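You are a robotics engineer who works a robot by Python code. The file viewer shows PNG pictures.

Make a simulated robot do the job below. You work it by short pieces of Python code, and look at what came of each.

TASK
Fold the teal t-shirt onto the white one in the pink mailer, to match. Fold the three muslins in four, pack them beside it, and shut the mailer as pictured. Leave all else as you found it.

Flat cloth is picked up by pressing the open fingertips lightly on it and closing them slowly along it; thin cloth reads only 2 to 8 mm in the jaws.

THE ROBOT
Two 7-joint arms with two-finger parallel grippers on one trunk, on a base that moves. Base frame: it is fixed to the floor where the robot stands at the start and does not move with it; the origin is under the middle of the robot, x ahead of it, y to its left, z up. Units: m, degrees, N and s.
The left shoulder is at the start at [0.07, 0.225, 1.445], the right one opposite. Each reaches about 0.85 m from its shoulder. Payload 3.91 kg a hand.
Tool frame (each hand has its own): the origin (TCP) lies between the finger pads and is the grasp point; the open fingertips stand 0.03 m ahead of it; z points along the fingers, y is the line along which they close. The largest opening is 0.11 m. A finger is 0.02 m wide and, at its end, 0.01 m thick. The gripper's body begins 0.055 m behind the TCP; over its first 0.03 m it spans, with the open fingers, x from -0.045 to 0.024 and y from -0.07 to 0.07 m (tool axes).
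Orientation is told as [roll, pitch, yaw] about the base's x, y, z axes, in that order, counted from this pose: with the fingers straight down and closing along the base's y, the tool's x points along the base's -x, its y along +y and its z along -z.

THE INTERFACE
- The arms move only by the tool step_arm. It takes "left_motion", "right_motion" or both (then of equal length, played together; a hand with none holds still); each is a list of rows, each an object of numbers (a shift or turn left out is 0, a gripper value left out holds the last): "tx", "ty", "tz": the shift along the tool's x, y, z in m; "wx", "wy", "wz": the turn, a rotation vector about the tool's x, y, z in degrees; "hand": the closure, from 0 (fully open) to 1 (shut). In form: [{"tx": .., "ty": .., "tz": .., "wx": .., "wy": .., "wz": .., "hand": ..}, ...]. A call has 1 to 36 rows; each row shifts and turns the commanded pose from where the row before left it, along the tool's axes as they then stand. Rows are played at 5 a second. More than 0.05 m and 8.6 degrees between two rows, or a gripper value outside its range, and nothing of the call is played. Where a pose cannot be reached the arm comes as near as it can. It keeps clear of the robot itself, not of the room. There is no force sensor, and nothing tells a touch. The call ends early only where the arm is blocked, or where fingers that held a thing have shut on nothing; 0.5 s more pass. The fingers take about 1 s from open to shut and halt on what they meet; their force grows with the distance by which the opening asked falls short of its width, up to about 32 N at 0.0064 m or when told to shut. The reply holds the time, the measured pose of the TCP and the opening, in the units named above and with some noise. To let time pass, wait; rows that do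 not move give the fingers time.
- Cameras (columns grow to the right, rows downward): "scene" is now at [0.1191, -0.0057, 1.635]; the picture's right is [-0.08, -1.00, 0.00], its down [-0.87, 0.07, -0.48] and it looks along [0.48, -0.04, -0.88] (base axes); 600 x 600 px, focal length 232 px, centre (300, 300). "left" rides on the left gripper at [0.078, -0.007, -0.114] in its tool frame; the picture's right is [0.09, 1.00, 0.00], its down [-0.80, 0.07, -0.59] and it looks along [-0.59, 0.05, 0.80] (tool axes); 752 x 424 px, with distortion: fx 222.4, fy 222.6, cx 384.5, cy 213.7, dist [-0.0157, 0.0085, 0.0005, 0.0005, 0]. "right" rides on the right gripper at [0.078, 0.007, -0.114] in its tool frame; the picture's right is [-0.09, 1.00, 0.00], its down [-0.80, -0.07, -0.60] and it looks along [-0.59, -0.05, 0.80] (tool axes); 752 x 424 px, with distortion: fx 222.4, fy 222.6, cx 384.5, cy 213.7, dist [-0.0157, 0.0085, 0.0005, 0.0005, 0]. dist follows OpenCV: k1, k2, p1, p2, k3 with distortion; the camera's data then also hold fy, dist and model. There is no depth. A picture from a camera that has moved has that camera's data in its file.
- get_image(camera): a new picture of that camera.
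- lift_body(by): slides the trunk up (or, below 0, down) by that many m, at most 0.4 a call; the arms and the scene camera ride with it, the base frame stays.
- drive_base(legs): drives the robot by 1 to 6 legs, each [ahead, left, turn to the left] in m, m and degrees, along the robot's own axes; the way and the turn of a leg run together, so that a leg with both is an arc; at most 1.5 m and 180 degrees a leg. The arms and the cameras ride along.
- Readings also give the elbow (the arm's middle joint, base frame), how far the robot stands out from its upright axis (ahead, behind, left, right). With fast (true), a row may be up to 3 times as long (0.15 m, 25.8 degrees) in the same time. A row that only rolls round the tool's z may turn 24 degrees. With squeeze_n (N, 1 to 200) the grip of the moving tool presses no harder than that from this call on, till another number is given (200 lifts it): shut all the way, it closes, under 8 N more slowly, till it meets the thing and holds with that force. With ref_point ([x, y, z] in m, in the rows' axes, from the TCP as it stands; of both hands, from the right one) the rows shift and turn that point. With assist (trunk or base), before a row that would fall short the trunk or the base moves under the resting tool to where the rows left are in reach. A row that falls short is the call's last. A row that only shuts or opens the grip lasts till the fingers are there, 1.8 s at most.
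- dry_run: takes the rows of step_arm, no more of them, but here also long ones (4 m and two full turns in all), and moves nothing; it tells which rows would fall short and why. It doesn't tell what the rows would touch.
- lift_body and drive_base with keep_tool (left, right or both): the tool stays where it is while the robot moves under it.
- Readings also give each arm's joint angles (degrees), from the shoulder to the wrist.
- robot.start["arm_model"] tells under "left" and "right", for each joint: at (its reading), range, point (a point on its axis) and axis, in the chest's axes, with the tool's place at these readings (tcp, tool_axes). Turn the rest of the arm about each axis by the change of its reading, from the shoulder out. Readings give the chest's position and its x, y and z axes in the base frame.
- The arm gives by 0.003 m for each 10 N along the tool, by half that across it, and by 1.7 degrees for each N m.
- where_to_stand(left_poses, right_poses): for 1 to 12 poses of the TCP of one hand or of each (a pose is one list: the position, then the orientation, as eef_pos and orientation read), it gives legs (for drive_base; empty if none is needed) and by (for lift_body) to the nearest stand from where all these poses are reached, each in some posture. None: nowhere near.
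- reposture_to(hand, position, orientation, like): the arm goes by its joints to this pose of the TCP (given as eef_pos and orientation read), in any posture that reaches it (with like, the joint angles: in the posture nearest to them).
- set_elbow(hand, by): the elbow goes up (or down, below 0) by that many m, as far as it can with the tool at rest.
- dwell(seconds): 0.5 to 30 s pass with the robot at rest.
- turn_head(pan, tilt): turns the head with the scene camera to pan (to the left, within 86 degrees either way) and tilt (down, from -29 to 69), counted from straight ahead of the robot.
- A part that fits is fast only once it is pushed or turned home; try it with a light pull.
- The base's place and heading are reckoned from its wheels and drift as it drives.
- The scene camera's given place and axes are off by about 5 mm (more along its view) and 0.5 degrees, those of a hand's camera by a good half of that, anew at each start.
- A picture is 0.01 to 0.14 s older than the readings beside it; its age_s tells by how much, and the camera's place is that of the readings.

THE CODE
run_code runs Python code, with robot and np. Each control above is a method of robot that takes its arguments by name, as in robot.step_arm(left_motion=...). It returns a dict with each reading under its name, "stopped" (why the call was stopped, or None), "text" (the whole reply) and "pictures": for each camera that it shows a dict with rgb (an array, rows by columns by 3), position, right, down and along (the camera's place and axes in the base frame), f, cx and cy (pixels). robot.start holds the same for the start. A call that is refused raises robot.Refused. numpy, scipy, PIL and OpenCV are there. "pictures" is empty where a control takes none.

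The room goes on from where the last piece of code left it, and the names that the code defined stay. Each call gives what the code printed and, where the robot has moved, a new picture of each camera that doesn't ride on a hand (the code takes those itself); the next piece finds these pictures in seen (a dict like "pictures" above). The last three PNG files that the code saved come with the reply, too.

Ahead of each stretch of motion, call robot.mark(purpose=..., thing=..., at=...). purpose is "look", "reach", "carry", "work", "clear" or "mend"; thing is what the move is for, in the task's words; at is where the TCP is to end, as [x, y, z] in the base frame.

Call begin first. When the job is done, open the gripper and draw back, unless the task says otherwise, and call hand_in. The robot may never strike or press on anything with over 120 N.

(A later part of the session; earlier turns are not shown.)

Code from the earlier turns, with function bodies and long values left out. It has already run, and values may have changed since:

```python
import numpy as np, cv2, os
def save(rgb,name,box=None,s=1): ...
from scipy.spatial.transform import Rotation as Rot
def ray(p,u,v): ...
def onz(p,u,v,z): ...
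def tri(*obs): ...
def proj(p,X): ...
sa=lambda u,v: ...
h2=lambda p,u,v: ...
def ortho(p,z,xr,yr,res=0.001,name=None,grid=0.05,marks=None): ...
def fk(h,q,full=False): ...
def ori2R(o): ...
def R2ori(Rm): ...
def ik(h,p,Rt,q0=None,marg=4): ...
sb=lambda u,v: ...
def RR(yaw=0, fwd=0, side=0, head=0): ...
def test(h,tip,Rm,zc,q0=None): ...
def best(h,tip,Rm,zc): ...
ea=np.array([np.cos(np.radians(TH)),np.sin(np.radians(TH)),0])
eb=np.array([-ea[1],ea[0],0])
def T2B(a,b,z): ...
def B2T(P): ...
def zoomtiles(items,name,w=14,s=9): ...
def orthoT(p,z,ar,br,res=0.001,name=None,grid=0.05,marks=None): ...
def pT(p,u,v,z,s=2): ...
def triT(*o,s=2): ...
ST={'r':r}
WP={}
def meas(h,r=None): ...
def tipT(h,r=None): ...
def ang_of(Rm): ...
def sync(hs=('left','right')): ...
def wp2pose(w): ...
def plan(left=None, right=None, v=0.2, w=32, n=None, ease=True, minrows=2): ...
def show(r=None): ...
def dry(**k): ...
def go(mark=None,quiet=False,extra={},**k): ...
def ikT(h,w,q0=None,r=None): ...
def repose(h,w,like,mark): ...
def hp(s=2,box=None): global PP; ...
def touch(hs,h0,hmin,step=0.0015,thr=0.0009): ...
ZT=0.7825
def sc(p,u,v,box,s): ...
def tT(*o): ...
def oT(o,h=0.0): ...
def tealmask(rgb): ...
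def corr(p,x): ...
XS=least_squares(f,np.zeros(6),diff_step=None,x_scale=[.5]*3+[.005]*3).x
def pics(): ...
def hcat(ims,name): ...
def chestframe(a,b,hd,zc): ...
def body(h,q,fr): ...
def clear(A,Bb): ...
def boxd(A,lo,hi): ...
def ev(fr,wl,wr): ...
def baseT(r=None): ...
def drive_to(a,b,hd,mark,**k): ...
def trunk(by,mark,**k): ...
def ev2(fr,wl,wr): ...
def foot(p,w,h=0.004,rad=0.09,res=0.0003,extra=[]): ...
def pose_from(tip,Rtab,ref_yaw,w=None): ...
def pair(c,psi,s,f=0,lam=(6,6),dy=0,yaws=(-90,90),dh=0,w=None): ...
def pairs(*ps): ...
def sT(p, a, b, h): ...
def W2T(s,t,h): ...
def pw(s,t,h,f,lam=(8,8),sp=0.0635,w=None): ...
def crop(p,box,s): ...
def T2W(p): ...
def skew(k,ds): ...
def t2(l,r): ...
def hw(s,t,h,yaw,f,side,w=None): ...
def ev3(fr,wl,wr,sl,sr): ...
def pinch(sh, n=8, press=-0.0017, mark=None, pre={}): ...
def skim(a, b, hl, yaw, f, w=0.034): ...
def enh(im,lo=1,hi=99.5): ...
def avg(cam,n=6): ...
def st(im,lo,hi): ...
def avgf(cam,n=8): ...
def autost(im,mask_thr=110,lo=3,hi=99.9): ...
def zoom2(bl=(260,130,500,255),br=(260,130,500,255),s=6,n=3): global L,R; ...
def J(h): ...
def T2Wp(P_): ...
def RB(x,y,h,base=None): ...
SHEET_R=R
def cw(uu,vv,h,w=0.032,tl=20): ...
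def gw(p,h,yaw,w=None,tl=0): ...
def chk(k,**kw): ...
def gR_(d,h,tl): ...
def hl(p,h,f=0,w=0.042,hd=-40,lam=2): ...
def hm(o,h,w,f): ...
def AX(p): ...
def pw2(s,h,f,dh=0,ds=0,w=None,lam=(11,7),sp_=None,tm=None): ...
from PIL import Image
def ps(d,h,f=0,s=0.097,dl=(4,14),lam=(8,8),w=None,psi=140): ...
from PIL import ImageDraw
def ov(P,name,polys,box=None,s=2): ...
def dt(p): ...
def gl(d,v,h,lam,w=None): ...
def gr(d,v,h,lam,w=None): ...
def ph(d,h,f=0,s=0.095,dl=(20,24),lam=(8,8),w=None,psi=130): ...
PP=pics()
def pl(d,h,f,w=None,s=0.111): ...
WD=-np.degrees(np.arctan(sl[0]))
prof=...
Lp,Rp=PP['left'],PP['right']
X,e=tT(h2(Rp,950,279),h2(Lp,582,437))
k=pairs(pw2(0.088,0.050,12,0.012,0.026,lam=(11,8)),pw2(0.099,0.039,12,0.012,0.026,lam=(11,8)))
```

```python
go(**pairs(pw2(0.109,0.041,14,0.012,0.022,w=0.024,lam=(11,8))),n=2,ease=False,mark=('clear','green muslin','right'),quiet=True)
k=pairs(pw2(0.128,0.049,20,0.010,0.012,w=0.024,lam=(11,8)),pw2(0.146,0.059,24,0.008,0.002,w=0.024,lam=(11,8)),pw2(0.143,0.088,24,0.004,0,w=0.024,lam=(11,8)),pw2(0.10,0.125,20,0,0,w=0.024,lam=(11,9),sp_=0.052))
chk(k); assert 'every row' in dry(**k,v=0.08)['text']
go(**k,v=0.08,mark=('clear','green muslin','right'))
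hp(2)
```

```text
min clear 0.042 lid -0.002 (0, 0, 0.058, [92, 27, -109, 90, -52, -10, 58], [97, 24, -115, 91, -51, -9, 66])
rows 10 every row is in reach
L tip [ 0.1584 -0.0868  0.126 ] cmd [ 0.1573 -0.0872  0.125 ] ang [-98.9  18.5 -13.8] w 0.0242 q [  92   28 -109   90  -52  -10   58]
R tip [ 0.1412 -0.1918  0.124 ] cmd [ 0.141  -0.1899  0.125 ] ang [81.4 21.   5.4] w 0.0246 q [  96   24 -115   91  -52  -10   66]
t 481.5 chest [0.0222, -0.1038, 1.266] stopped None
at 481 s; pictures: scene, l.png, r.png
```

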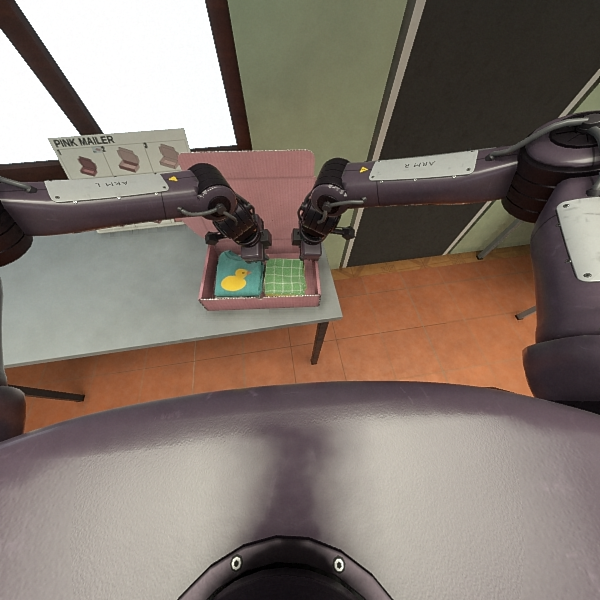

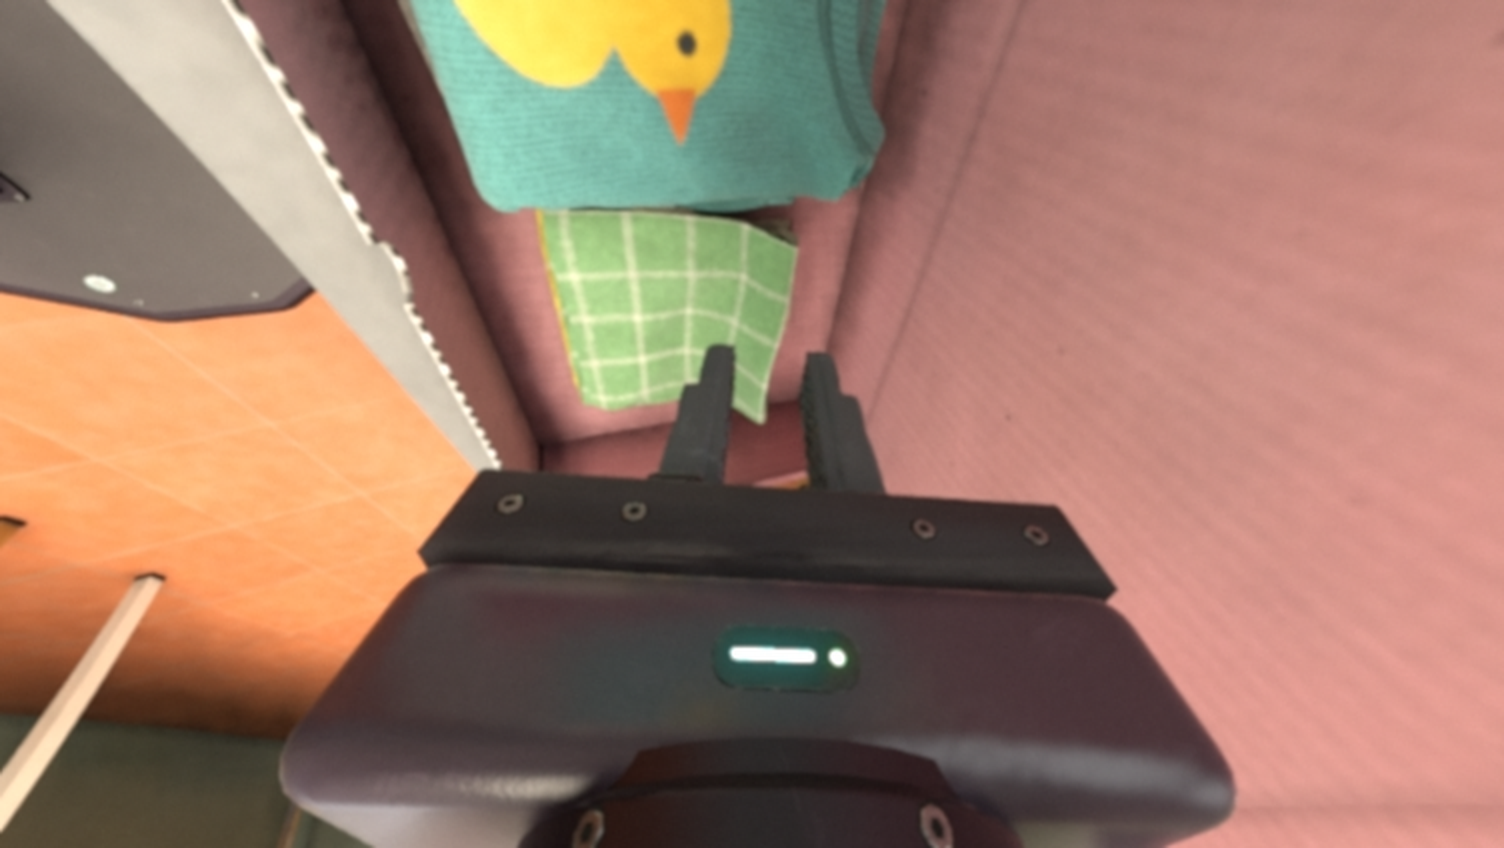

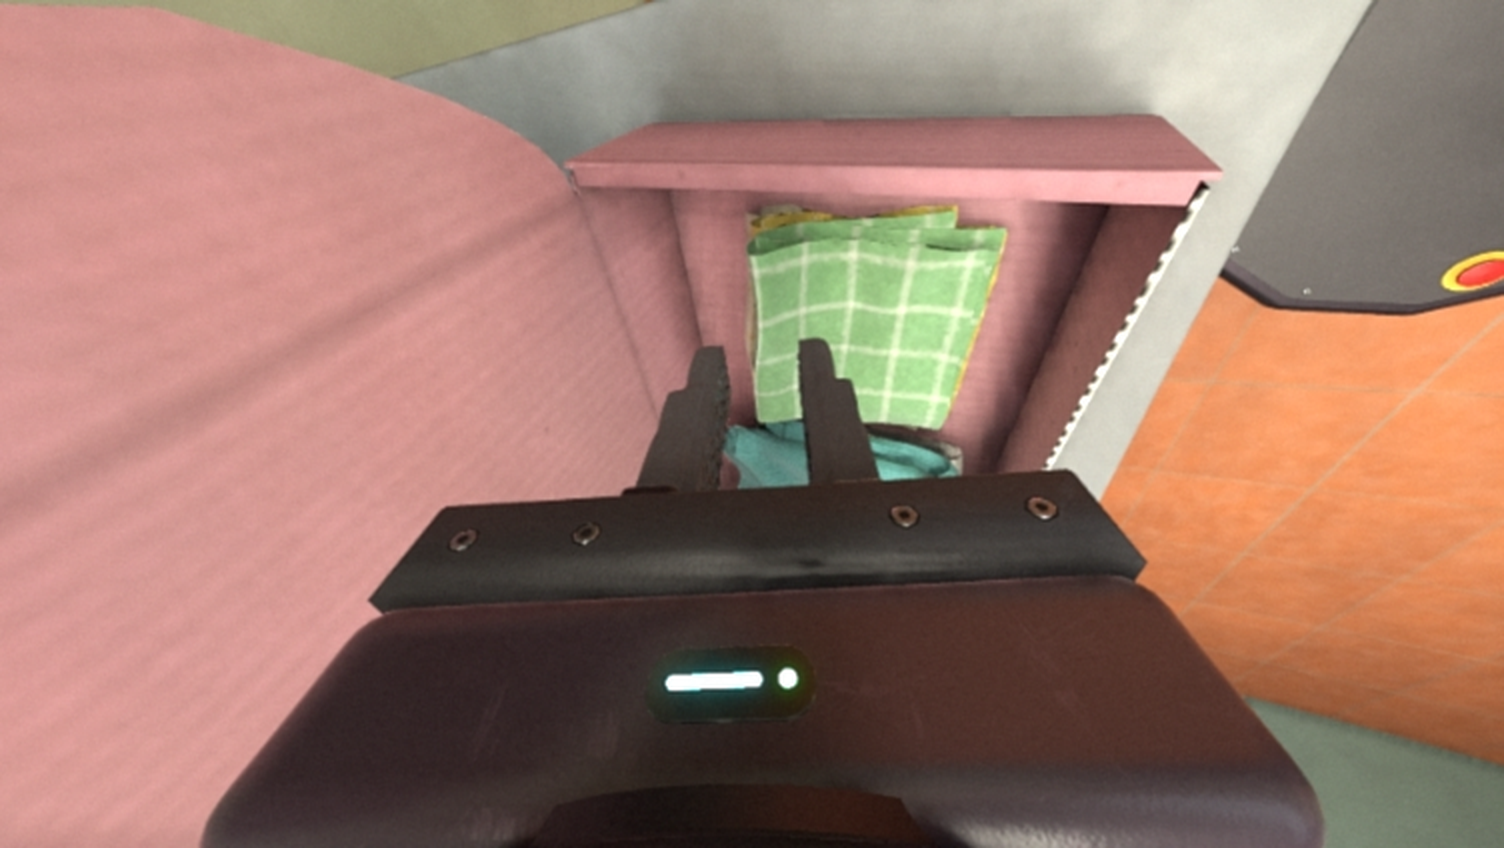

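```python
Lp,Rp=PP['left'],PP['right']
for nm,p in (('gBL',tT(h2(Rp,757,424),h2(Lp,797,246))),('gBR',tT(h2(Rp,750,252),h2(Lp,763,423)))): print(nm,T2W(p[0]),p[1])
print(type(SHEET_R), SHEET_R.keys() if isinstance(SHEET_R,dict) else np.shape(SHEET_R))
im=SHEET_R['rgb'] if isinstance(SHEET_R,dict) else SHEET_R
save(im,'sheet.png',None,2)
S=corr(avgf('scene',8),XS); save(S['rgb'],'s.png',(140,130,380,330),6)
```

```text
gBL [ 0.1436 -0.0888  0.0496] [0.0019, 0.0019]
gBR [ 0.1331 -0.2096  0.0528] [0.0008, 0.0008]
<class 'dict'> dict_keys(['position', 'right', 'down', 'along', 'f', 'cx', 'cy', 'fy', 'dist', 'model', 'age_s', 'rgb', 'f32'])
at 481 s; pictures: sheet.png, s.png
```

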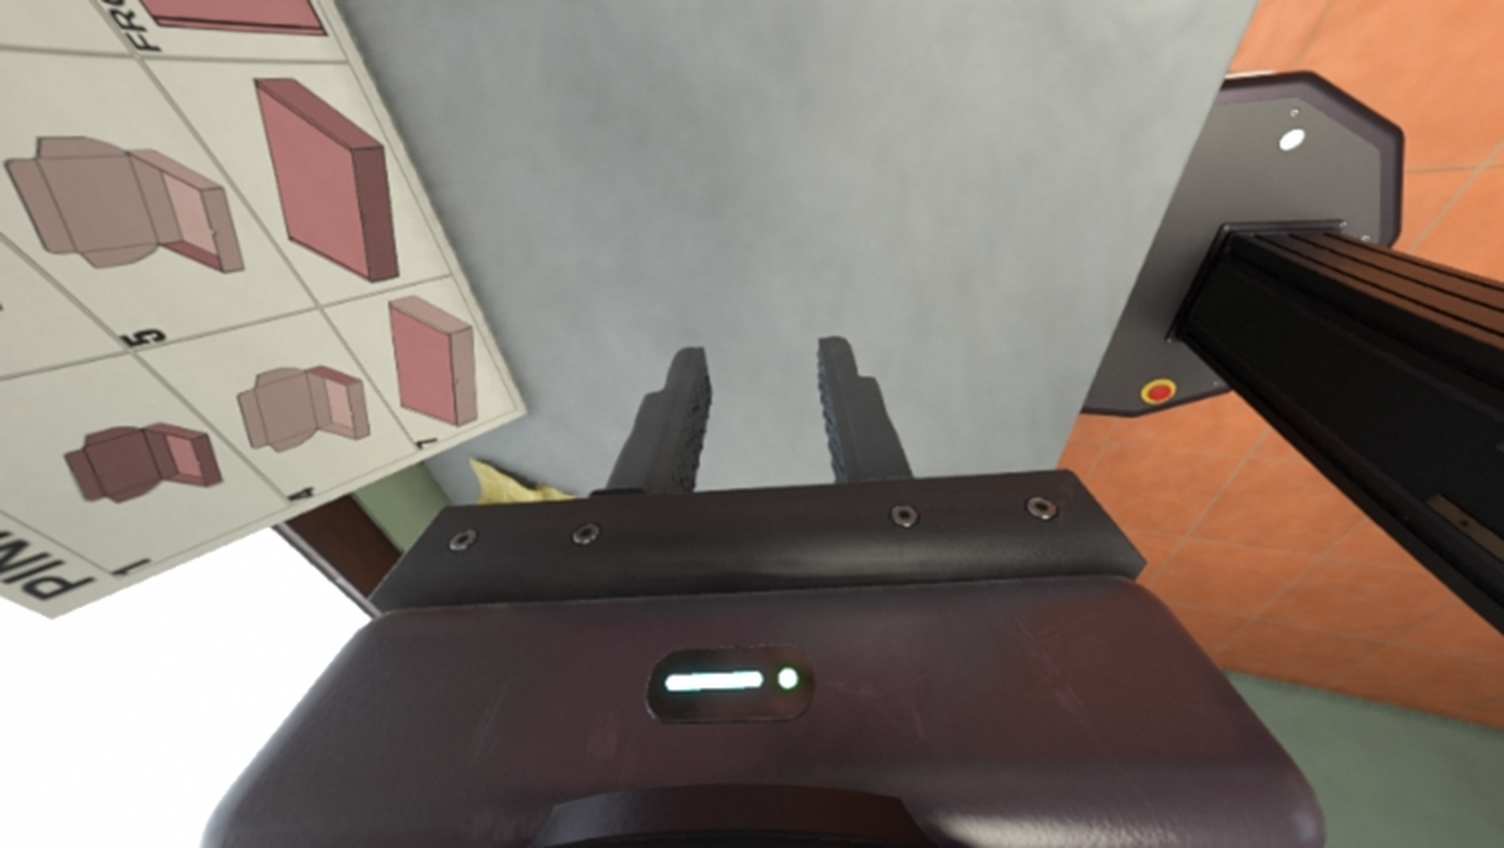

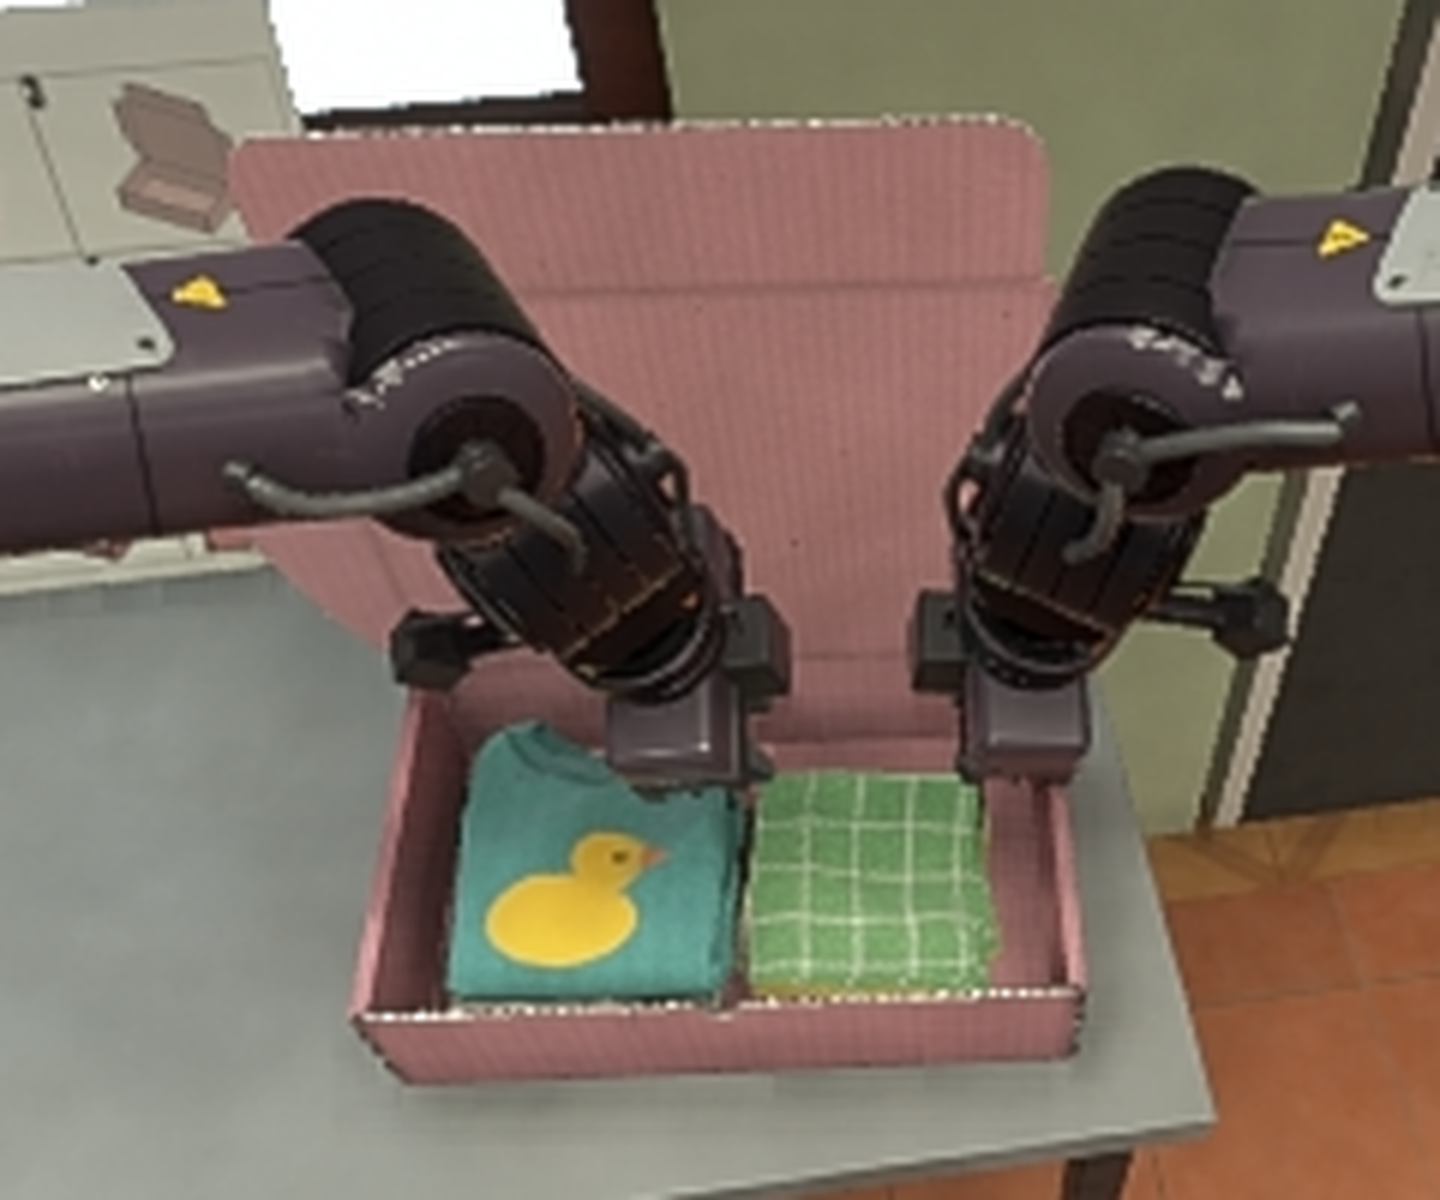

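```python
import cv2
def planemap(P,org,ex,ey,xr,yr,res=0.0005,name=None,grid=0.02):
    xs=np.arange(xr[0],xr[1],res if xr[1]>xr[0] else -res); ys=np.arange(yr[1],yr[0],-res)
    Xg,Yg=np.meshgrid(xs,ys); Q=np.array(org)[None,None]+Xg[...,None]*np.array(ex)+Yg[...,None]*np.array(ey)
    o=W2B(0,0,0); A=np.array([W2B(1,0,0)-o,W2B(0,1,0)-o,W2B(0,0,1)-o]); Pb=o+Q.reshape(-1,3)@A
    uv=np.array(proj(P,Pb)).reshape(len(ys),len(xs),2).astype(np.float32)
    zc=((Pb-np.array(P['position']))@np.array(P['along'])).reshape(len(ys),len(xs)); uv[zc<0.02]=-50
    im=cv2.remap(P['rgb'].astype(np.uint8),uv[...,0],uv[...,1],cv2.INTER_CUBIC)
    I=Image.fromarray(im); dr=ImageDraw.Draw(I,'RGBA')
    for x in np.arange(np.ceil(min(xr)/grid)*grid,max(xr),grid):
        u=abs(x-xr[0])/res; dr.line([(u,0),(u,I.height)],fill=(0,0,255,60)); dr.text((u+1,1),'%.2f'%x,fill=(255,255,0,255))
    for y in np.arange(np.ceil(yr[0]/grid)*grid,yr[1],grid):
        v=(yr[1]-y)/res; dr.line([(0,v),(I.width,v)],fill=(0,0,255,60)); dr.text((1,v+1),'%.2f'%y,fill=(255,255,0,255))
    if name: I.save(name)
    return np.array(I)
def W2B(s,t,h): p=W2T(s,t,h); return T2B(p[0],p[1],h+ZT)
L=avgf('left',4); R=avgf('right',4)
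for P,n in ((L,'l.png'),(R,'r.png'),(S,'s.png')): planemap(P,(0.194,0,0),(0,1,0),(0,0,1),(0.2,-0.36),(0.02,0.40),0.0005,n)
```

```text
at 481 s; pictures: l.png, r.png, s.png
```

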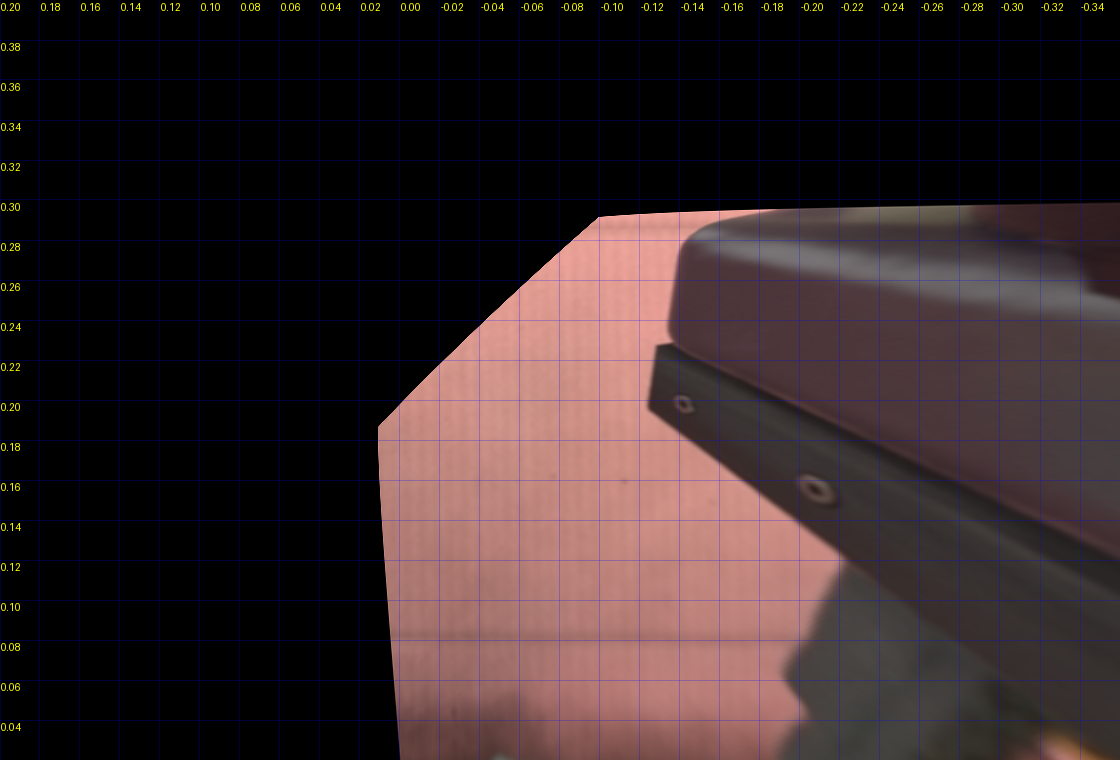

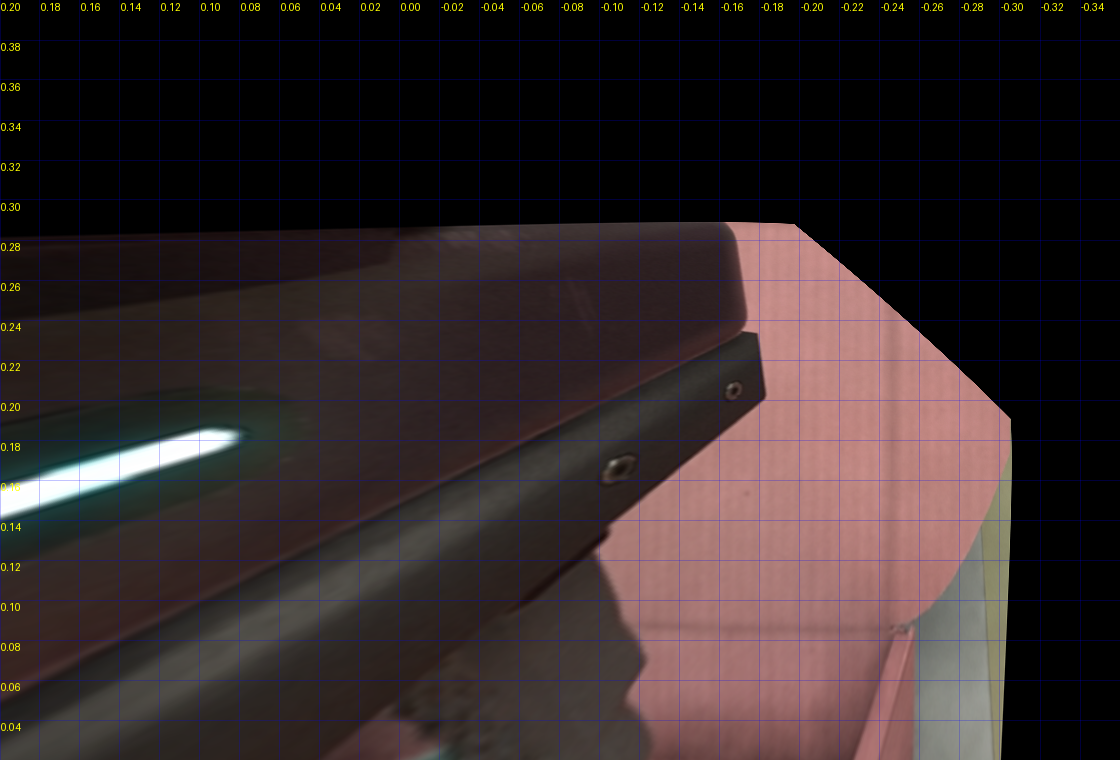

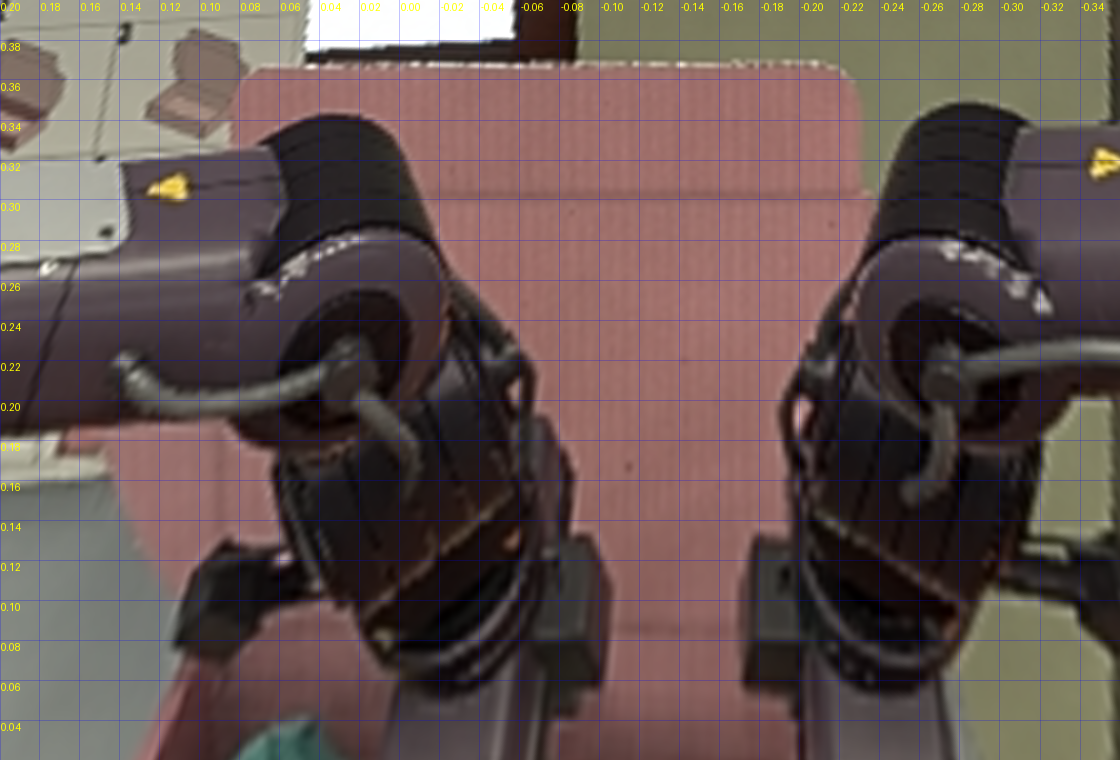

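```python
def B2W(X): t=B2T(X); t[2]-=ZT; return T2W(t)
def onS(o,s):
    P=o[0]; c=B2W(np.array(P['position'])); q=T2W(oT(o,c[2]-0.1)) if True else None
    d=q-c; return (c+d*(s-c[0])/d[0]).round(4)
BS3=(140,130,380,330)
X,e=tT(sc(S,795,543,BS3,6),h2(L,1008,415)); print('speck',T2W(X),e)
for s in (0.19,0.195,0.20,0.205,0.21):
    print(s,'crease L',onS(h2(L,1400,812),s),'S',onS(sc(S,800,287,BS3,6),s),'| hinge L',onS(h2(L,935,240),s),'R',onS(h2(R,620,300),s),'S',onS(sc(S,850,657,BS3,6),s),'| dust R',onS(h2(R,100,460),s),onS(h2(R,500,225),s))
```

```text
speck [ 0.1999 -0.1143  0.1582] [0.0022, 0.0022]
0.19 crease L [ 0.19   -0.1065  0.2859] S [ 0.19   -0.1293  0.3052] | hinge L [ 0.19   -0.0714  0.0871] R [ 0.19   -0.1977  0.0871] S [ 0.19   -0.1372  0.0889] | dust R [ 0.19   -0.247   0.2352] [ 0.19   -0.25    0.1305]
0.195 crease L [ 0.195  -0.1106  0.2875] S [ 0.195  -0.129   0.3019] | hinge L [ 0.195  -0.0743  0.0815] R [ 0.195  -0.1941  0.0815] S [ 0.195  -0.137   0.0835] | dust R [ 0.195  -0.2451  0.2349] [ 0.195  -0.2483  0.1265]
0.2 crease L [ 0.2    -0.1148  0.289 ] S [ 0.2    -0.1287  0.2986] | hinge L [ 0.2    -0.0772  0.076 ] R [ 0.2    -0.1905  0.0759] S [ 0.2    -0.1368  0.0782] | dust R [ 0.2    -0.2433  0.2346] [ 0.2    -0.2465  0.1224]
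0.205 crease L [ 0.205  -0.1189  0.2906] S [ 0.205  -0.1284  0.2952] | hinge L [ 0.205  -0.0801  0.0704] R [ 0.205  -0.1869  0.0704] S [ 0.205  -0.1366  0.0729] | dust R [ 0.205  -0.2414  0.2343] [ 0.205  -0.2448  0.1184]
0.21 crease L [ 0.21   -0.123   0.2921] S [ 0.21   -0.1281  0.2919] | hinge L [ 0.21   -0.083   0.0648] R [ 0.21   -0.1833  0.0648] S [ 0.21   -0.1363  0.0676] | dust R [ 0.21   -0.2396  0.234 ] [ 0.21   -0.2431  0.1144]
at 481 s; pictures: none, as the robot has not moved
```

```python
HG=np.array([0.1975,0.078]); LL=0.214; FD=0.066; TC=-0.078; TH0=93.0
def crease(th): return HG+LL*np.array([-np.cos(np.radians(th)),np.sin(np.radians(th))])
def tuckfork(f,al,th=TH0,e=0.042,back=0,t=TC,clr=0.004,w=None,C=None,hand='left',lam=0):
    # f: hand tilt; al: angle between fingers and flap; the flap's edge lies on the rear finger, e from its tip
    C=crease(th) if C is None else np.array(C)
    a=np.radians(f-al); E=C+FD*np.array([-np.sin(a),np.cos(a)])
    z=np.array([np.sin(np.radians(f)),-np.cos(np.radians(f))]); n=np.array([-z[1],z[0]])
    w0=e*np.tan(np.radians(al))+0.003/np.cos(np.radians(al))+clr
    tip=E+(e-back)*z+n*(0.0015+clr/2-w0/2)
    return hw(tip[0],t,tip[1],-90 if hand=='left' else 90,f,-lam if hand=='left' else lam,w0 if w is None else w)
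def dustpose(hand,beta,gam,r=0.15,rho=0.024,th=TH0,w=None,off=0,roll=0):
    sg=1 if hand=='right' else -1
    ell=np.array([-np.cos(np.radians(th)),0,np.sin(np.radians(th))]); nn=np.array([-np.sin(np.radians(th)),0,-np.cos(np.radians(th))]); out=np.array([0,-sg,0])
    c=np.array([HG[0],TC-sg*0.164,HG[1]])+r*ell
    d=np.cos(np.radians(beta))*out+np.sin(np.radians(beta))*nn; m=np.sin(np.radians(beta))*out-np.cos(np.radians(beta))*nn
    p=c+rho*d+off*m
    Rw=Rot.from_euler('y',th-90,degrees=True).as_matrix()@RR(roll,gam,0,sg*(90-beta))
    return pose_from(W2T(*p),Rot.from_euler('z',WD,degrees=True).as_matrix()@Rw,WP[hand][3],w)
fr=ST['r']
q=J('left')
for f,al,b in ((32,35,0.06),(32,35,0),(32,3,0),(60,3,0),(90,3,0),(110,3,0),(130,3,0)):
    w=tuckfork(f,al,back=b); q,e=ikT('left',w,q); print(f,np.round(T2W(np.array(w[:3],float)),3),np.round(w[3:],3),q.round(),round(e,1))
for roll in (0,180):
  q=J('right')
  for be,rho in ((35,0.11),(35,0.024),(60,0.024),(90,0.024),(115,0.024)):
    w=dustpose('right',be,65,rho=rho,roll=roll,w=0.04); q,e=ikT('right',w,q); print(roll,be,np.round(T2W(np.array(w[:3],float)),3),np.round(w[3:],1),q.round(),round(e,1))
```

```text
32 [ 0.19  -0.078  0.365] [-9.7691e+01  3.1678e+01 -4.7800e+00  3.7000e-02] [112.  18. -98.  74. -76.  -6.  55.] 0.0
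32 [ 0.222 -0.078  0.314] [-9.7691e+01  3.1678e+01 -4.7800e+00  3.7000e-02] [ 107.   15. -102.   67.  -69.   -7.   51.] 0.0
32 [ 0.198 -0.078  0.313] [-9.7691e+01  3.1678e+01 -4.7800e+00  9.0000e-03] [ 107.   18. -101.   75.  -71.   -9.   55.] 0.0
60 [ 0.189 -0.078  0.306] [-9.4552e+01  5.9688e+01 -7.8280e+00  9.0000e-03] [ 112.   24. -118.  101.  -49.  -41.   68.] 0.0
90 [ 0.185 -0.078  0.294] [-9.000e+01  9.000e+01 -9.048e+00  9.000e-03] [ 112.    9. -143.  102.  -27.  -77.   79.] 1.9
110 [ 0.185 -0.078  0.286] [-8.68820e+01  1.10232e+02 -8.49800e+00  9.00000e-03] [  95.   -2. -143.   81.  -67. -100.  121.] 0.0
130 [ 0.189 -0.078  0.278] [-8.41550e+01  1.30354e+02 -6.91900e+00  9.00000e-03] [  77.   -9. -143.   49.  -74. -111.  132.] 19.6
0 35 [ 0.142 -0.332  0.231] [23.1 53.5 40.9  0. ] [  84.   67. -104.   96.  -11.   22.   76.] 0.0
0 35 [ 0.192 -0.262  0.228] [23.1 53.5 40.9  0. ] [  83.   53. -103.   87.  -11.   17.   80.] 0.0
0 60 [ 0.185 -0.254  0.229] [ 8.8 60.6 19.1  0. ] [  81.   54. -101.  103.   -9.  -21.   92.] 0.0
0 90 [ 0.181 -0.242  0.229] [-4.3 61.7 -8.   0. ] [ 69.  40. -86. 103. -22. -64. 108.] 0.0
0 115 [ 0.184 -0.232  0.229] [-16.4  57.4 -30.3   0. ] [ 60.  21. -74.  89. -19. -92. 105.] 0.0
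180 35 [ 0.142 -0.332  0.231] [203.1  53.5  40.9   0. ] [ 107.   61. -137.   96.    6.   22.  -93.] 0.0
180 35 [ 0.192 -0.262  0.228] [203.1  53.5  40.9   0. ] [ 100.   47. -131.   87.    7.   18.  -86.] 0.0
180 60 [ 0.185 -0.254  0.229] [188.8  60.6  19.1   0. ] [ 101.   48. -128.  103.    0.  -20.  -76.] 0.0
180 90 [ 0.181 -0.242  0.229] [175.7  61.7  -8.    0. ] [  86.   37. -103.  103.  -33.  -60.  -50.] 0.0
180 115 [ 0.184 -0.232  0.229] [163.6  57.4 -30.3   0. ] [ 60.  19. -70.  87. -39. -92. -59.] 0.0
at 481 s; pictures: none, as the robot has not moved
```

```python
for t in (0.0,-0.078):
    path=[hw(0.08,-0.08,0.22,-90,24,-8,0.03),hw(0.10,(t-0.08)/2,0.34,-90,30,-3,0.04),tuckfork(32,35,back=0.07,t=t,w=0.045),tuckfork(32,35,t=t),tuckfork(32,3,t=t)]+[tuckfork(f,3,t=t) for f in range(46,131,14)]
    d=dry(left=path,v=0.2,w=38)
    q=J('left')
    for w in path[2:]:
        q,e=ikT('left',w,q); print(t,round(w[4]),q.round(),round(e,1))
    for seed in ([30,5,0,80,0,-30,0],[30,5,0,80,0,0,-90],[30,5,0,80,0,0,90]):
        q,e=ikT('left',path[-1],np.array(seed,float)); print('  seed',q.round(),round(e,1))
```

```text
rows 26 every row is in reach
0.0 32 [ 115.   30. -101.   81.  -74.   -4.   50.] 0.0
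0.0 32 [ 108.   26. -104.   74.  -66.   -6.   46.] 0.0
0.0 32 [ 109.   30. -104.   81.  -68.   -7.   50.] 0.0
0.0 46 [ 108.   38. -106.   96.  -57.  -25.   53.] 0.0
0.0 60 [ 109.   42. -116.  106.  -41.  -42.   51.] 0.0
0.0 74 [ 114.   38. -135.  111.  -11.  -57.   43.] 0.0
0.0 88 [ 100.   35. -143.  105.   48.  -63.   -2.] 0.0
0.0 102 [  76.   33. -129.   91.   80.  -48.  -34.] 0.0
0.0 116 [ 50.  30. -99.  76.  80. -18. -42.] 0.0
0.0 130 [ 37.  16. -76.  53.  80.  11. -37.] 0.0
  seed [ 18.   7. -33.  67.  43.  40. -65.] 0.0
  seed [ 11.  -5.  -7.  72.   4.  46. -94.] 0.0
  seed [ 27.  13. -53.  60.  65.  28. -48.] 0.0
rows 26 every row is in reach
-0.078 32 [ 114.   18. -100.   76.  -75.   -4.   57.] 0.0
-0.078 32 [ 108.   15. -104.   68.  -68.   -5.   52.] 0.0
-0.078 32 [ 109.   18. -103.   75.  -69.   -7.   56.] 0.0
-0.078 46 [ 111.   23. -110.   91.  -59.  -23.   64.] 0.0
-0.078 60 [ 114.   23. -120.  101.  -48.  -40.   70.] 0.0
-0.078 74 [ 114.   19. -131.  105.  -36.  -58.   72.] 0.0
-0.078 88 [ 113.   10. -143.  103.  -26.  -74.   78.] 0.0
-0.078 102 [ 100.   -3. -143.   87.  -72.  -90.  126.] 2.3
-0.078 116 [  90.   -2. -143.   74.  -67. -106.  122.] 0.0
-0.078 130 [  77.   -9. -143.   49.  -74. -111.  132.] 19.6
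  seed [ 24.   0. -44.  58.  56.  37. -62.] 0.0
  seed [ 14. -10. -15.  67.  12.  48. -96.] 0.0
  seed [ 30.   2. -56.  52.  68.  29. -52.] 0.0
at 481 s; pictures: scene
```

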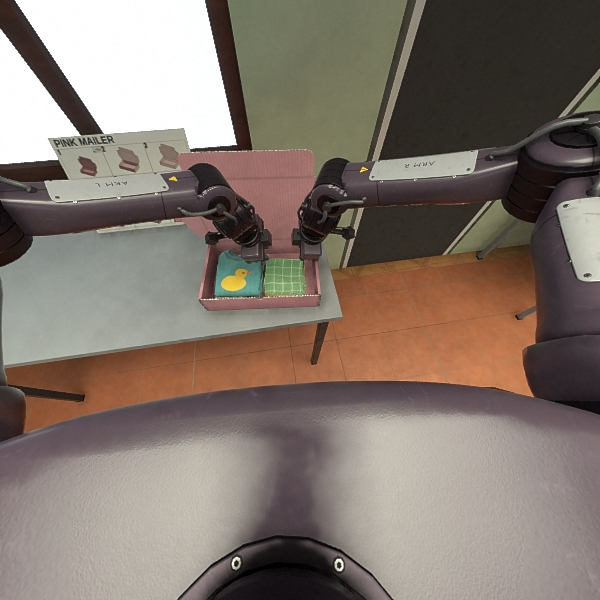

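```python
t=-0.01
for f0 in (32,38):
    q=np.array([30,5,0,80,0,-60,-90.])
    for w in [tuckfork(f0,f0+3,back=0.08,t=t,w=0.045),tuckfork(f0,f0+3,t=t),tuckfork(f0,3,t=t)]+[tuckfork(f,3,t=t) for f in (60,90,110,130)]:
        q,e=ikT('left',w,q); A=body('left',q,ST['r']); print(f0,round(w[4]),q.round(),round(e,1),'elbow',T2W(A[0][4]).round(3),'wrist',T2W(A[0][11]).round(3))
for hand,sg in (('left',-1),('right',1)):
  for roll in (0,180):
    q=np.array([30,15,0,80,0,-30,0 if roll==0 else 150*sg*-1.])
    for be,rho in ((35,0.11),(35,0.024),(60,0.024),(90,0.024),(115,0.024)):
        w=dustpose(hand,be,65,rho=rho,roll=roll,w=0.04); q,e=ikT(hand,w,q); A=body(hand,q,ST['r']); print(hand,roll,be,q.round(),round(e,1),'elbow',T2W(A[0][4]).round(3))
```

```text
32 32 [  49.   -3.  -11.   92.    2. -110.  -82.] 0.0 elbow [-0.173  0.05   0.302] wrist [ 0.063 -0.01   0.568]
32 32 [ 46.  -3. -11.  83.   2. -97. -82.] 0.0 elbow [-0.182  0.05   0.29 ] wrist [ 0.105 -0.01   0.501]
32 32 [  43.   -3.  -12.   89.    2. -100.  -81.] 0.0 elbow [-0.194  0.053  0.276] wrist [ 0.081 -0.01   0.5  ]
32 60 [ 24.  11. -22. 108.  11. -70. -77.] 0.0 elbow [-0.276  0.116  0.22 ] wrist [-0.001 -0.01   0.416]
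32 90 [ 16.  23. -38. 105.  33. -27. -74.] 0.0 elbow [-0.324  0.174  0.217] wrist [-0.035 -0.01   0.294]
32 110 [ 17.  21. -45.  90.  45.   3. -69.] 0.0 elbow [-0.318  0.163  0.215] wrist [-0.021 -0.01   0.21 ]
32 130 [ 21.   8. -40.  64.  52.  37. -60.] 0.0 elbow [-0.29   0.099  0.21 ] wrist [ 0.02  -0.01   0.137]
38 38 [  44.   -2.  -13.   99.    2. -105.  -81.] 0.0 elbow [-0.191  0.058  0.28 ] wrist [ 0.038 -0.01   0.549]
38 38 [ 42.  -2. -12.  88.   2. -92. -81.] 0.0 elbow [-0.196  0.058  0.274] wrist [ 0.088 -0.01   0.486]
38 38 [ 38.  -1. -13.  95.   2. -95. -80.] 0.0 elbow [-0.211  0.062  0.259] wrist [ 0.06  -0.01   0.485]
38 60 [ 24.  11. -22. 108.  11. -70. -77.] 0.0 elbow [-0.275  0.117  0.221] wrist [-0.001 -0.01   0.416]
38 90 [ 18.  25. -41. 105.  35. -28. -72.] 0.0 elbow [-0.317  0.184  0.224] wrist [-0.035 -0.01   0.294]
38 110 [ 18.  22. -46.  90.  46.   3. -68.] 0.0 elbow [-0.315  0.166  0.217] wrist [-0.021 -0.01   0.21 ]
38 130 [ 22.   9. -41.  64.  53.  36. -58.] 0.0 elbow [-0.288  0.101  0.212] wrist [ 0.02  -0.01   0.137]
left 0 35 [ 40.  48. -11.  59. -80.  14.  22.] 0.0 elbow [-0.27   0.288  0.339]
left 0 35 [ 47.  41. -21.  58. -72.  11.  27.] 0.0 elbow [-0.234  0.26   0.339]
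left 0 60 [ 22.  38.  -5.  91. -52. -17.  47.] 0.0 elbow [-0.31   0.25   0.269]
left 0 90 [ 14.  31. -16. 107. -14. -51.  44.] 0.0 elbow [-0.333  0.217  0.236]
left 0 115 [ 46.  40. -65. 101.  20. -78.  62.] 0.0 elbow [-0.237  0.25   0.323]
left 180 35 [ 75.  33. -86.   6. -80.  74. 168.] 70.4 elbow [-0.163  0.22   0.417]
left 180 35 [ 65.  23.  52.   6. -80. -65. 159.] 34.5 elbow [-0.165  0.202  0.38 ]
left 180 60 [ 46. -19.  66.  82. -76. -76. 168.] 14.0 elbow [-0.197 -0.01   0.287]
left 180 90 [ 11. -15.  11. 107.  -1. -55. 162.] 0.0 elbow [-0.336 -0.006  0.201]
left 180 115 [ 17. -19.  -9.  97.  54. -36. 143.] 0.0 elbow [-0.307 -0.033  0.219]
right 0 35 [ 26.  39.  -7.  89. -67.  -1.  41.] 0.0 elbow [-0.277 -0.568  0.28 ]
right 0 35 [ 37.  31. -18.  79. -62.  -7.  40.] 0.0 elbow [-0.226 -0.528  0.285]
right 0 60 [ 22.  27. -17. 101. -39. -35.  48.] 0.0 elbow [-0.278 -0.511  0.24 ]
right 0 90 [ 34.  29. -53. 104.  18. -65.  42.] 0.0 elbow [-0.238 -0.512  0.265]
right 0 115 [ 61.  21. -85.  89.  28. -92.  68.] 0.0 elbow [-0.146 -0.465  0.345]
right 180 35 [  28.   47.  -17.   90.  -58.    6. -134.] 0.0 elbow [-0.281 -0.597  0.307]
right 180 35 [  40.   37.  -29.   81.  -55.   -0. -135.] 0.0 elbow [-0.226 -0.554  0.306]
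right 180 60 [  27.   36.  -28.  101.  -34.  -31. -124.] 0.0 elbow [-0.267 -0.55   0.27 ]
right 180 90 [  41.   34.  -60.  104.    7.  -66. -120.] 0.0 elbow [-0.219 -0.535  0.296]
right 180 115 [  60.   22.  -82.   90.   15.  -92. -102.] 0.0 elbow [-0.148 -0.47   0.344]
at 481 s; pictures: none, as the robot has not moved
```

```python
def dflap(r): return np.interp(r,[0,0.02,0.04,0.06,0.10,0.14,0.19,0.212],[0,0.02,0.034,0.045,0.061,0.066,0.066,0.0])
def panels(th=TH0,pt=0,pl_=0,pr_=0):
    ell=np.array([-np.cos(np.radians(th)),0,np.sin(np.radians(th))]); nn=np.array([-np.sin(np.radians(th)),0,-np.cos(np.radians(th))]); ey=np.array([0,1.,0]); H=np.array([HG[0],TC,HG[1]])
    o={}
    o['lid']=np.array([H+r*ell+y*ey for r in np.linspace(0,LL,40) for y in np.linspace(-0.164,0.164,60)])
    dt_=np.cos(np.radians(pt))*ell+np.sin(np.radians(pt))*nn
    o['tuck']=np.array([H+LL*ell+d*dt_+y*ey for d in np.linspace(0,FD,14) for y in np.linspace(-0.158,0.158,60)])
    for nm,sg,p in (('dl',1,pl_),('dr',-1,pr_)):
        dv=np.cos(np.radians(p))*sg*ey+np.sin(np.radians(p))*nn
        o[nm]=np.array([H+r*ell+sg*0.164*ey+f*dflap(r)*dv for r in np.linspace(0,0.212,44) for f in np.linspace(0,1,14)])
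    w=[]
    for h in np.linspace(0,0.078,14):
        w+=[(s,t,h) for s in (-0.021,0.199) for t in np.linspace(-0.255,0.099,70)]+[(s,t,h) for t in (-0.255,-0.243,0.087,0.099) for s in np.linspace(-0.021,0.199,45)]
    o['box']=np.array(w); return o
def handgap(w,pan,fingers=True):
    p,Rm=wp2pose(w); o=W2B(0,0,0); A=np.array([W2B(1,0,0)-o,W2B(0,1,0)-o,W2B(0,0,1)-o]); g=(w[6] if w[6] is not None else 0.0)/2
    parts={'rail':((-0.045,-0.072,-0.10),(0.024,0.072,-0.055)),'body':((-0.05,-0.055,-0.25),(0.045,0.055,-0.10)),'cam':((0.04,-0.028,-0.145),(0.10,0.028,-0.09))}
    if fingers: parts.update({'f+':((-0.01,g,-0.055),(0.01,g+0.011,0.03)),'f-':((-0.01,-g-0.011,-0.055),(0.01,-g,0.03)),'g+':((-0.013,g,-0.055),(0.013,g+0.019,0.005)),'g-':((-0.013,-g-0.019,-0.055),(0.013,-g,0.005))})
    res={}
    for nm,P in pan.items():
        Q=(o+P@A-p)@Rm
        res[nm]=min((float(np.linalg.norm(np.maximum(0,np.maximum(np.array(lo)-Q,Q-np.array(hi))),axis=1).min()),k) for k,(lo,hi) in parts.items())
    return res
def gaps(k,pan,fingers=True,**kw):
    o=plan(**k,**kw)
    for h,(rows,Q) in o.items():
        best={}
        for i,q in enumerate(Q):
            for nm,v in handgap(q,pan(i/(len(Q)-1)) if callable(pan) else pan,fingers).items():
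                if nm not in best or v[0]<best[nm][0]: best[nm]=(round(v[0],4),v[1],i)
        print(h,len(Q),best)
P0=panels(); tL=-0.01
Rpre=dustpose('right',35,65,rho=0.11,w=0.045)
k=dict(left=[hw(0.085,-0.07,0.22,-90,26,-7,0.03),hw(0.115,-0.03,0.34,-90,34,-2,0.042),tuckfork(38,41,back=0.075,t=tL,w=0.052)],
       right=[hw(0.09,-0.24,0.165,75,32,18,0.03),hw(0.11,-0.30,0.21,48,45,32,0.04),Rpre])
gaps(k,P0,v=0.2,w=38); chk(k); d=dry(**k,v=0.2,w=38)
```

```text
Traceback (most recent call last):
  File "code212", line 26, in gaps
    o=plan(**k,**kw)
  File "code9", line 41, in plan
    p0,R0_=wp2pose(A[i]); p1,R1_=wp2pose(A[i+1])
           ~~~~~~~^^^^^^
  File "code9", line 26, in wp2pose
    Rm=RR(w[3],w[4],w[5],TH); return T2B(w[0],w[1],w[2]+ZT)-0.03*Rm[:,2],Rm
                                     ~~~^^^^^^^^^^^^^^^^^^^
  File "code7", line 4, in T2B
    def T2B(a,b,z): return P0+a*ea+b*eb+np.array([0,0,z])
                           ~~^~~~~
TypeError: unsupported operand type(s) for +: 'dict' and 'float'
at 481 s; pictures: none, as the robot has not moved
```

```python
PAN0=P0
P0=np.array([0.1107,0.7703,0])-(-0.24519546)*ea-0.79860138*eb
print(P0,baseT(),tipT('left'))
gaps(k,PAN0,v=0.2,w=38); chk(k); d=dry(**k,v=0.2,w=38)
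```

```text
[4.33999997e-01 3.77754494e-10 0.00000000e+00] [-0.42468069 -0.06021857 -7.7       ] [ 0.15835639 -0.08678593  0.12597157]
left 11 {'lid': (0.0723, 'rail', 0), 'tuck': (0.0338, 'f+', 10), 'dl': (0.1204, 'f-', 10), 'dr': (0.1446, 'rail', 0), 'box': (0.1084, 'f+', 0)}
right 11 {'lid': (0.0735, 'rail', 0), 'tuck': (0.0902, 'rail', 0), 'dl': (0.2776, 'rail', 0), 'dr': (0.0519, 'f-', 10), 'box': (0.0522, 'f+', 0)}
min clear 0.069 lid 0.0 (0, 0, 0.325, [116, 33, -102, 90, -70, -10, 56], [88, 67, -110, 96, -9, 22, 78])
rows 11 every row is in reach
at 481 s; pictures: scene
```

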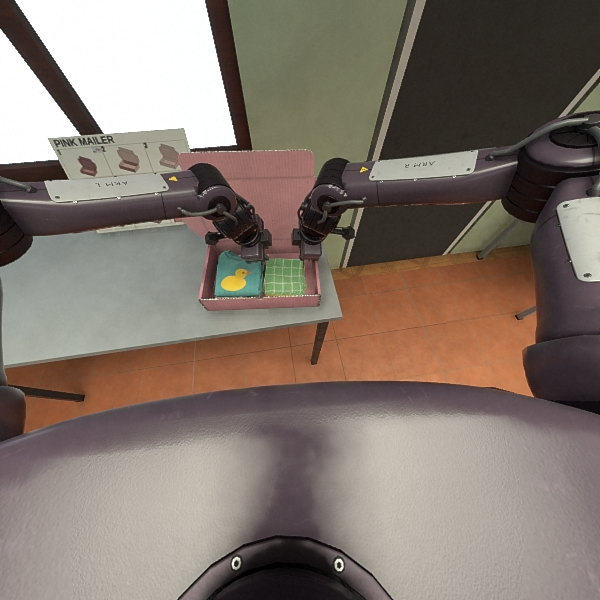

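```python
P0=np.array([0.434,0,0])
go(**k,v=0.2,w=38,mark=('reach','mailer front flap','left'))
hp(2); S=PP['scene']; save(S['rgb'],'s.png',(120,100,420,330),4.5)
```

```text
L tip [ 0.2464 -0.0156  0.3731] cmd [ 0.2468 -0.0154  0.3721] ang [-97.1  37.8  -5.4] w 0.0503 q [ 116   33 -102   91  -71  -10   56]
R tip [ 0.1632 -0.3286  0.2312] cmd [ 0.1618 -0.328   0.2311] ang [22.7 53.8 40.8] w 0.0456 q [  87   67 -109   96   -9   21   77]
t 485.1 chest [0.0217, -0.1045, 1.2668] stopped None
at 485 s; pictures: scene, l.png, r.png, s.png
```

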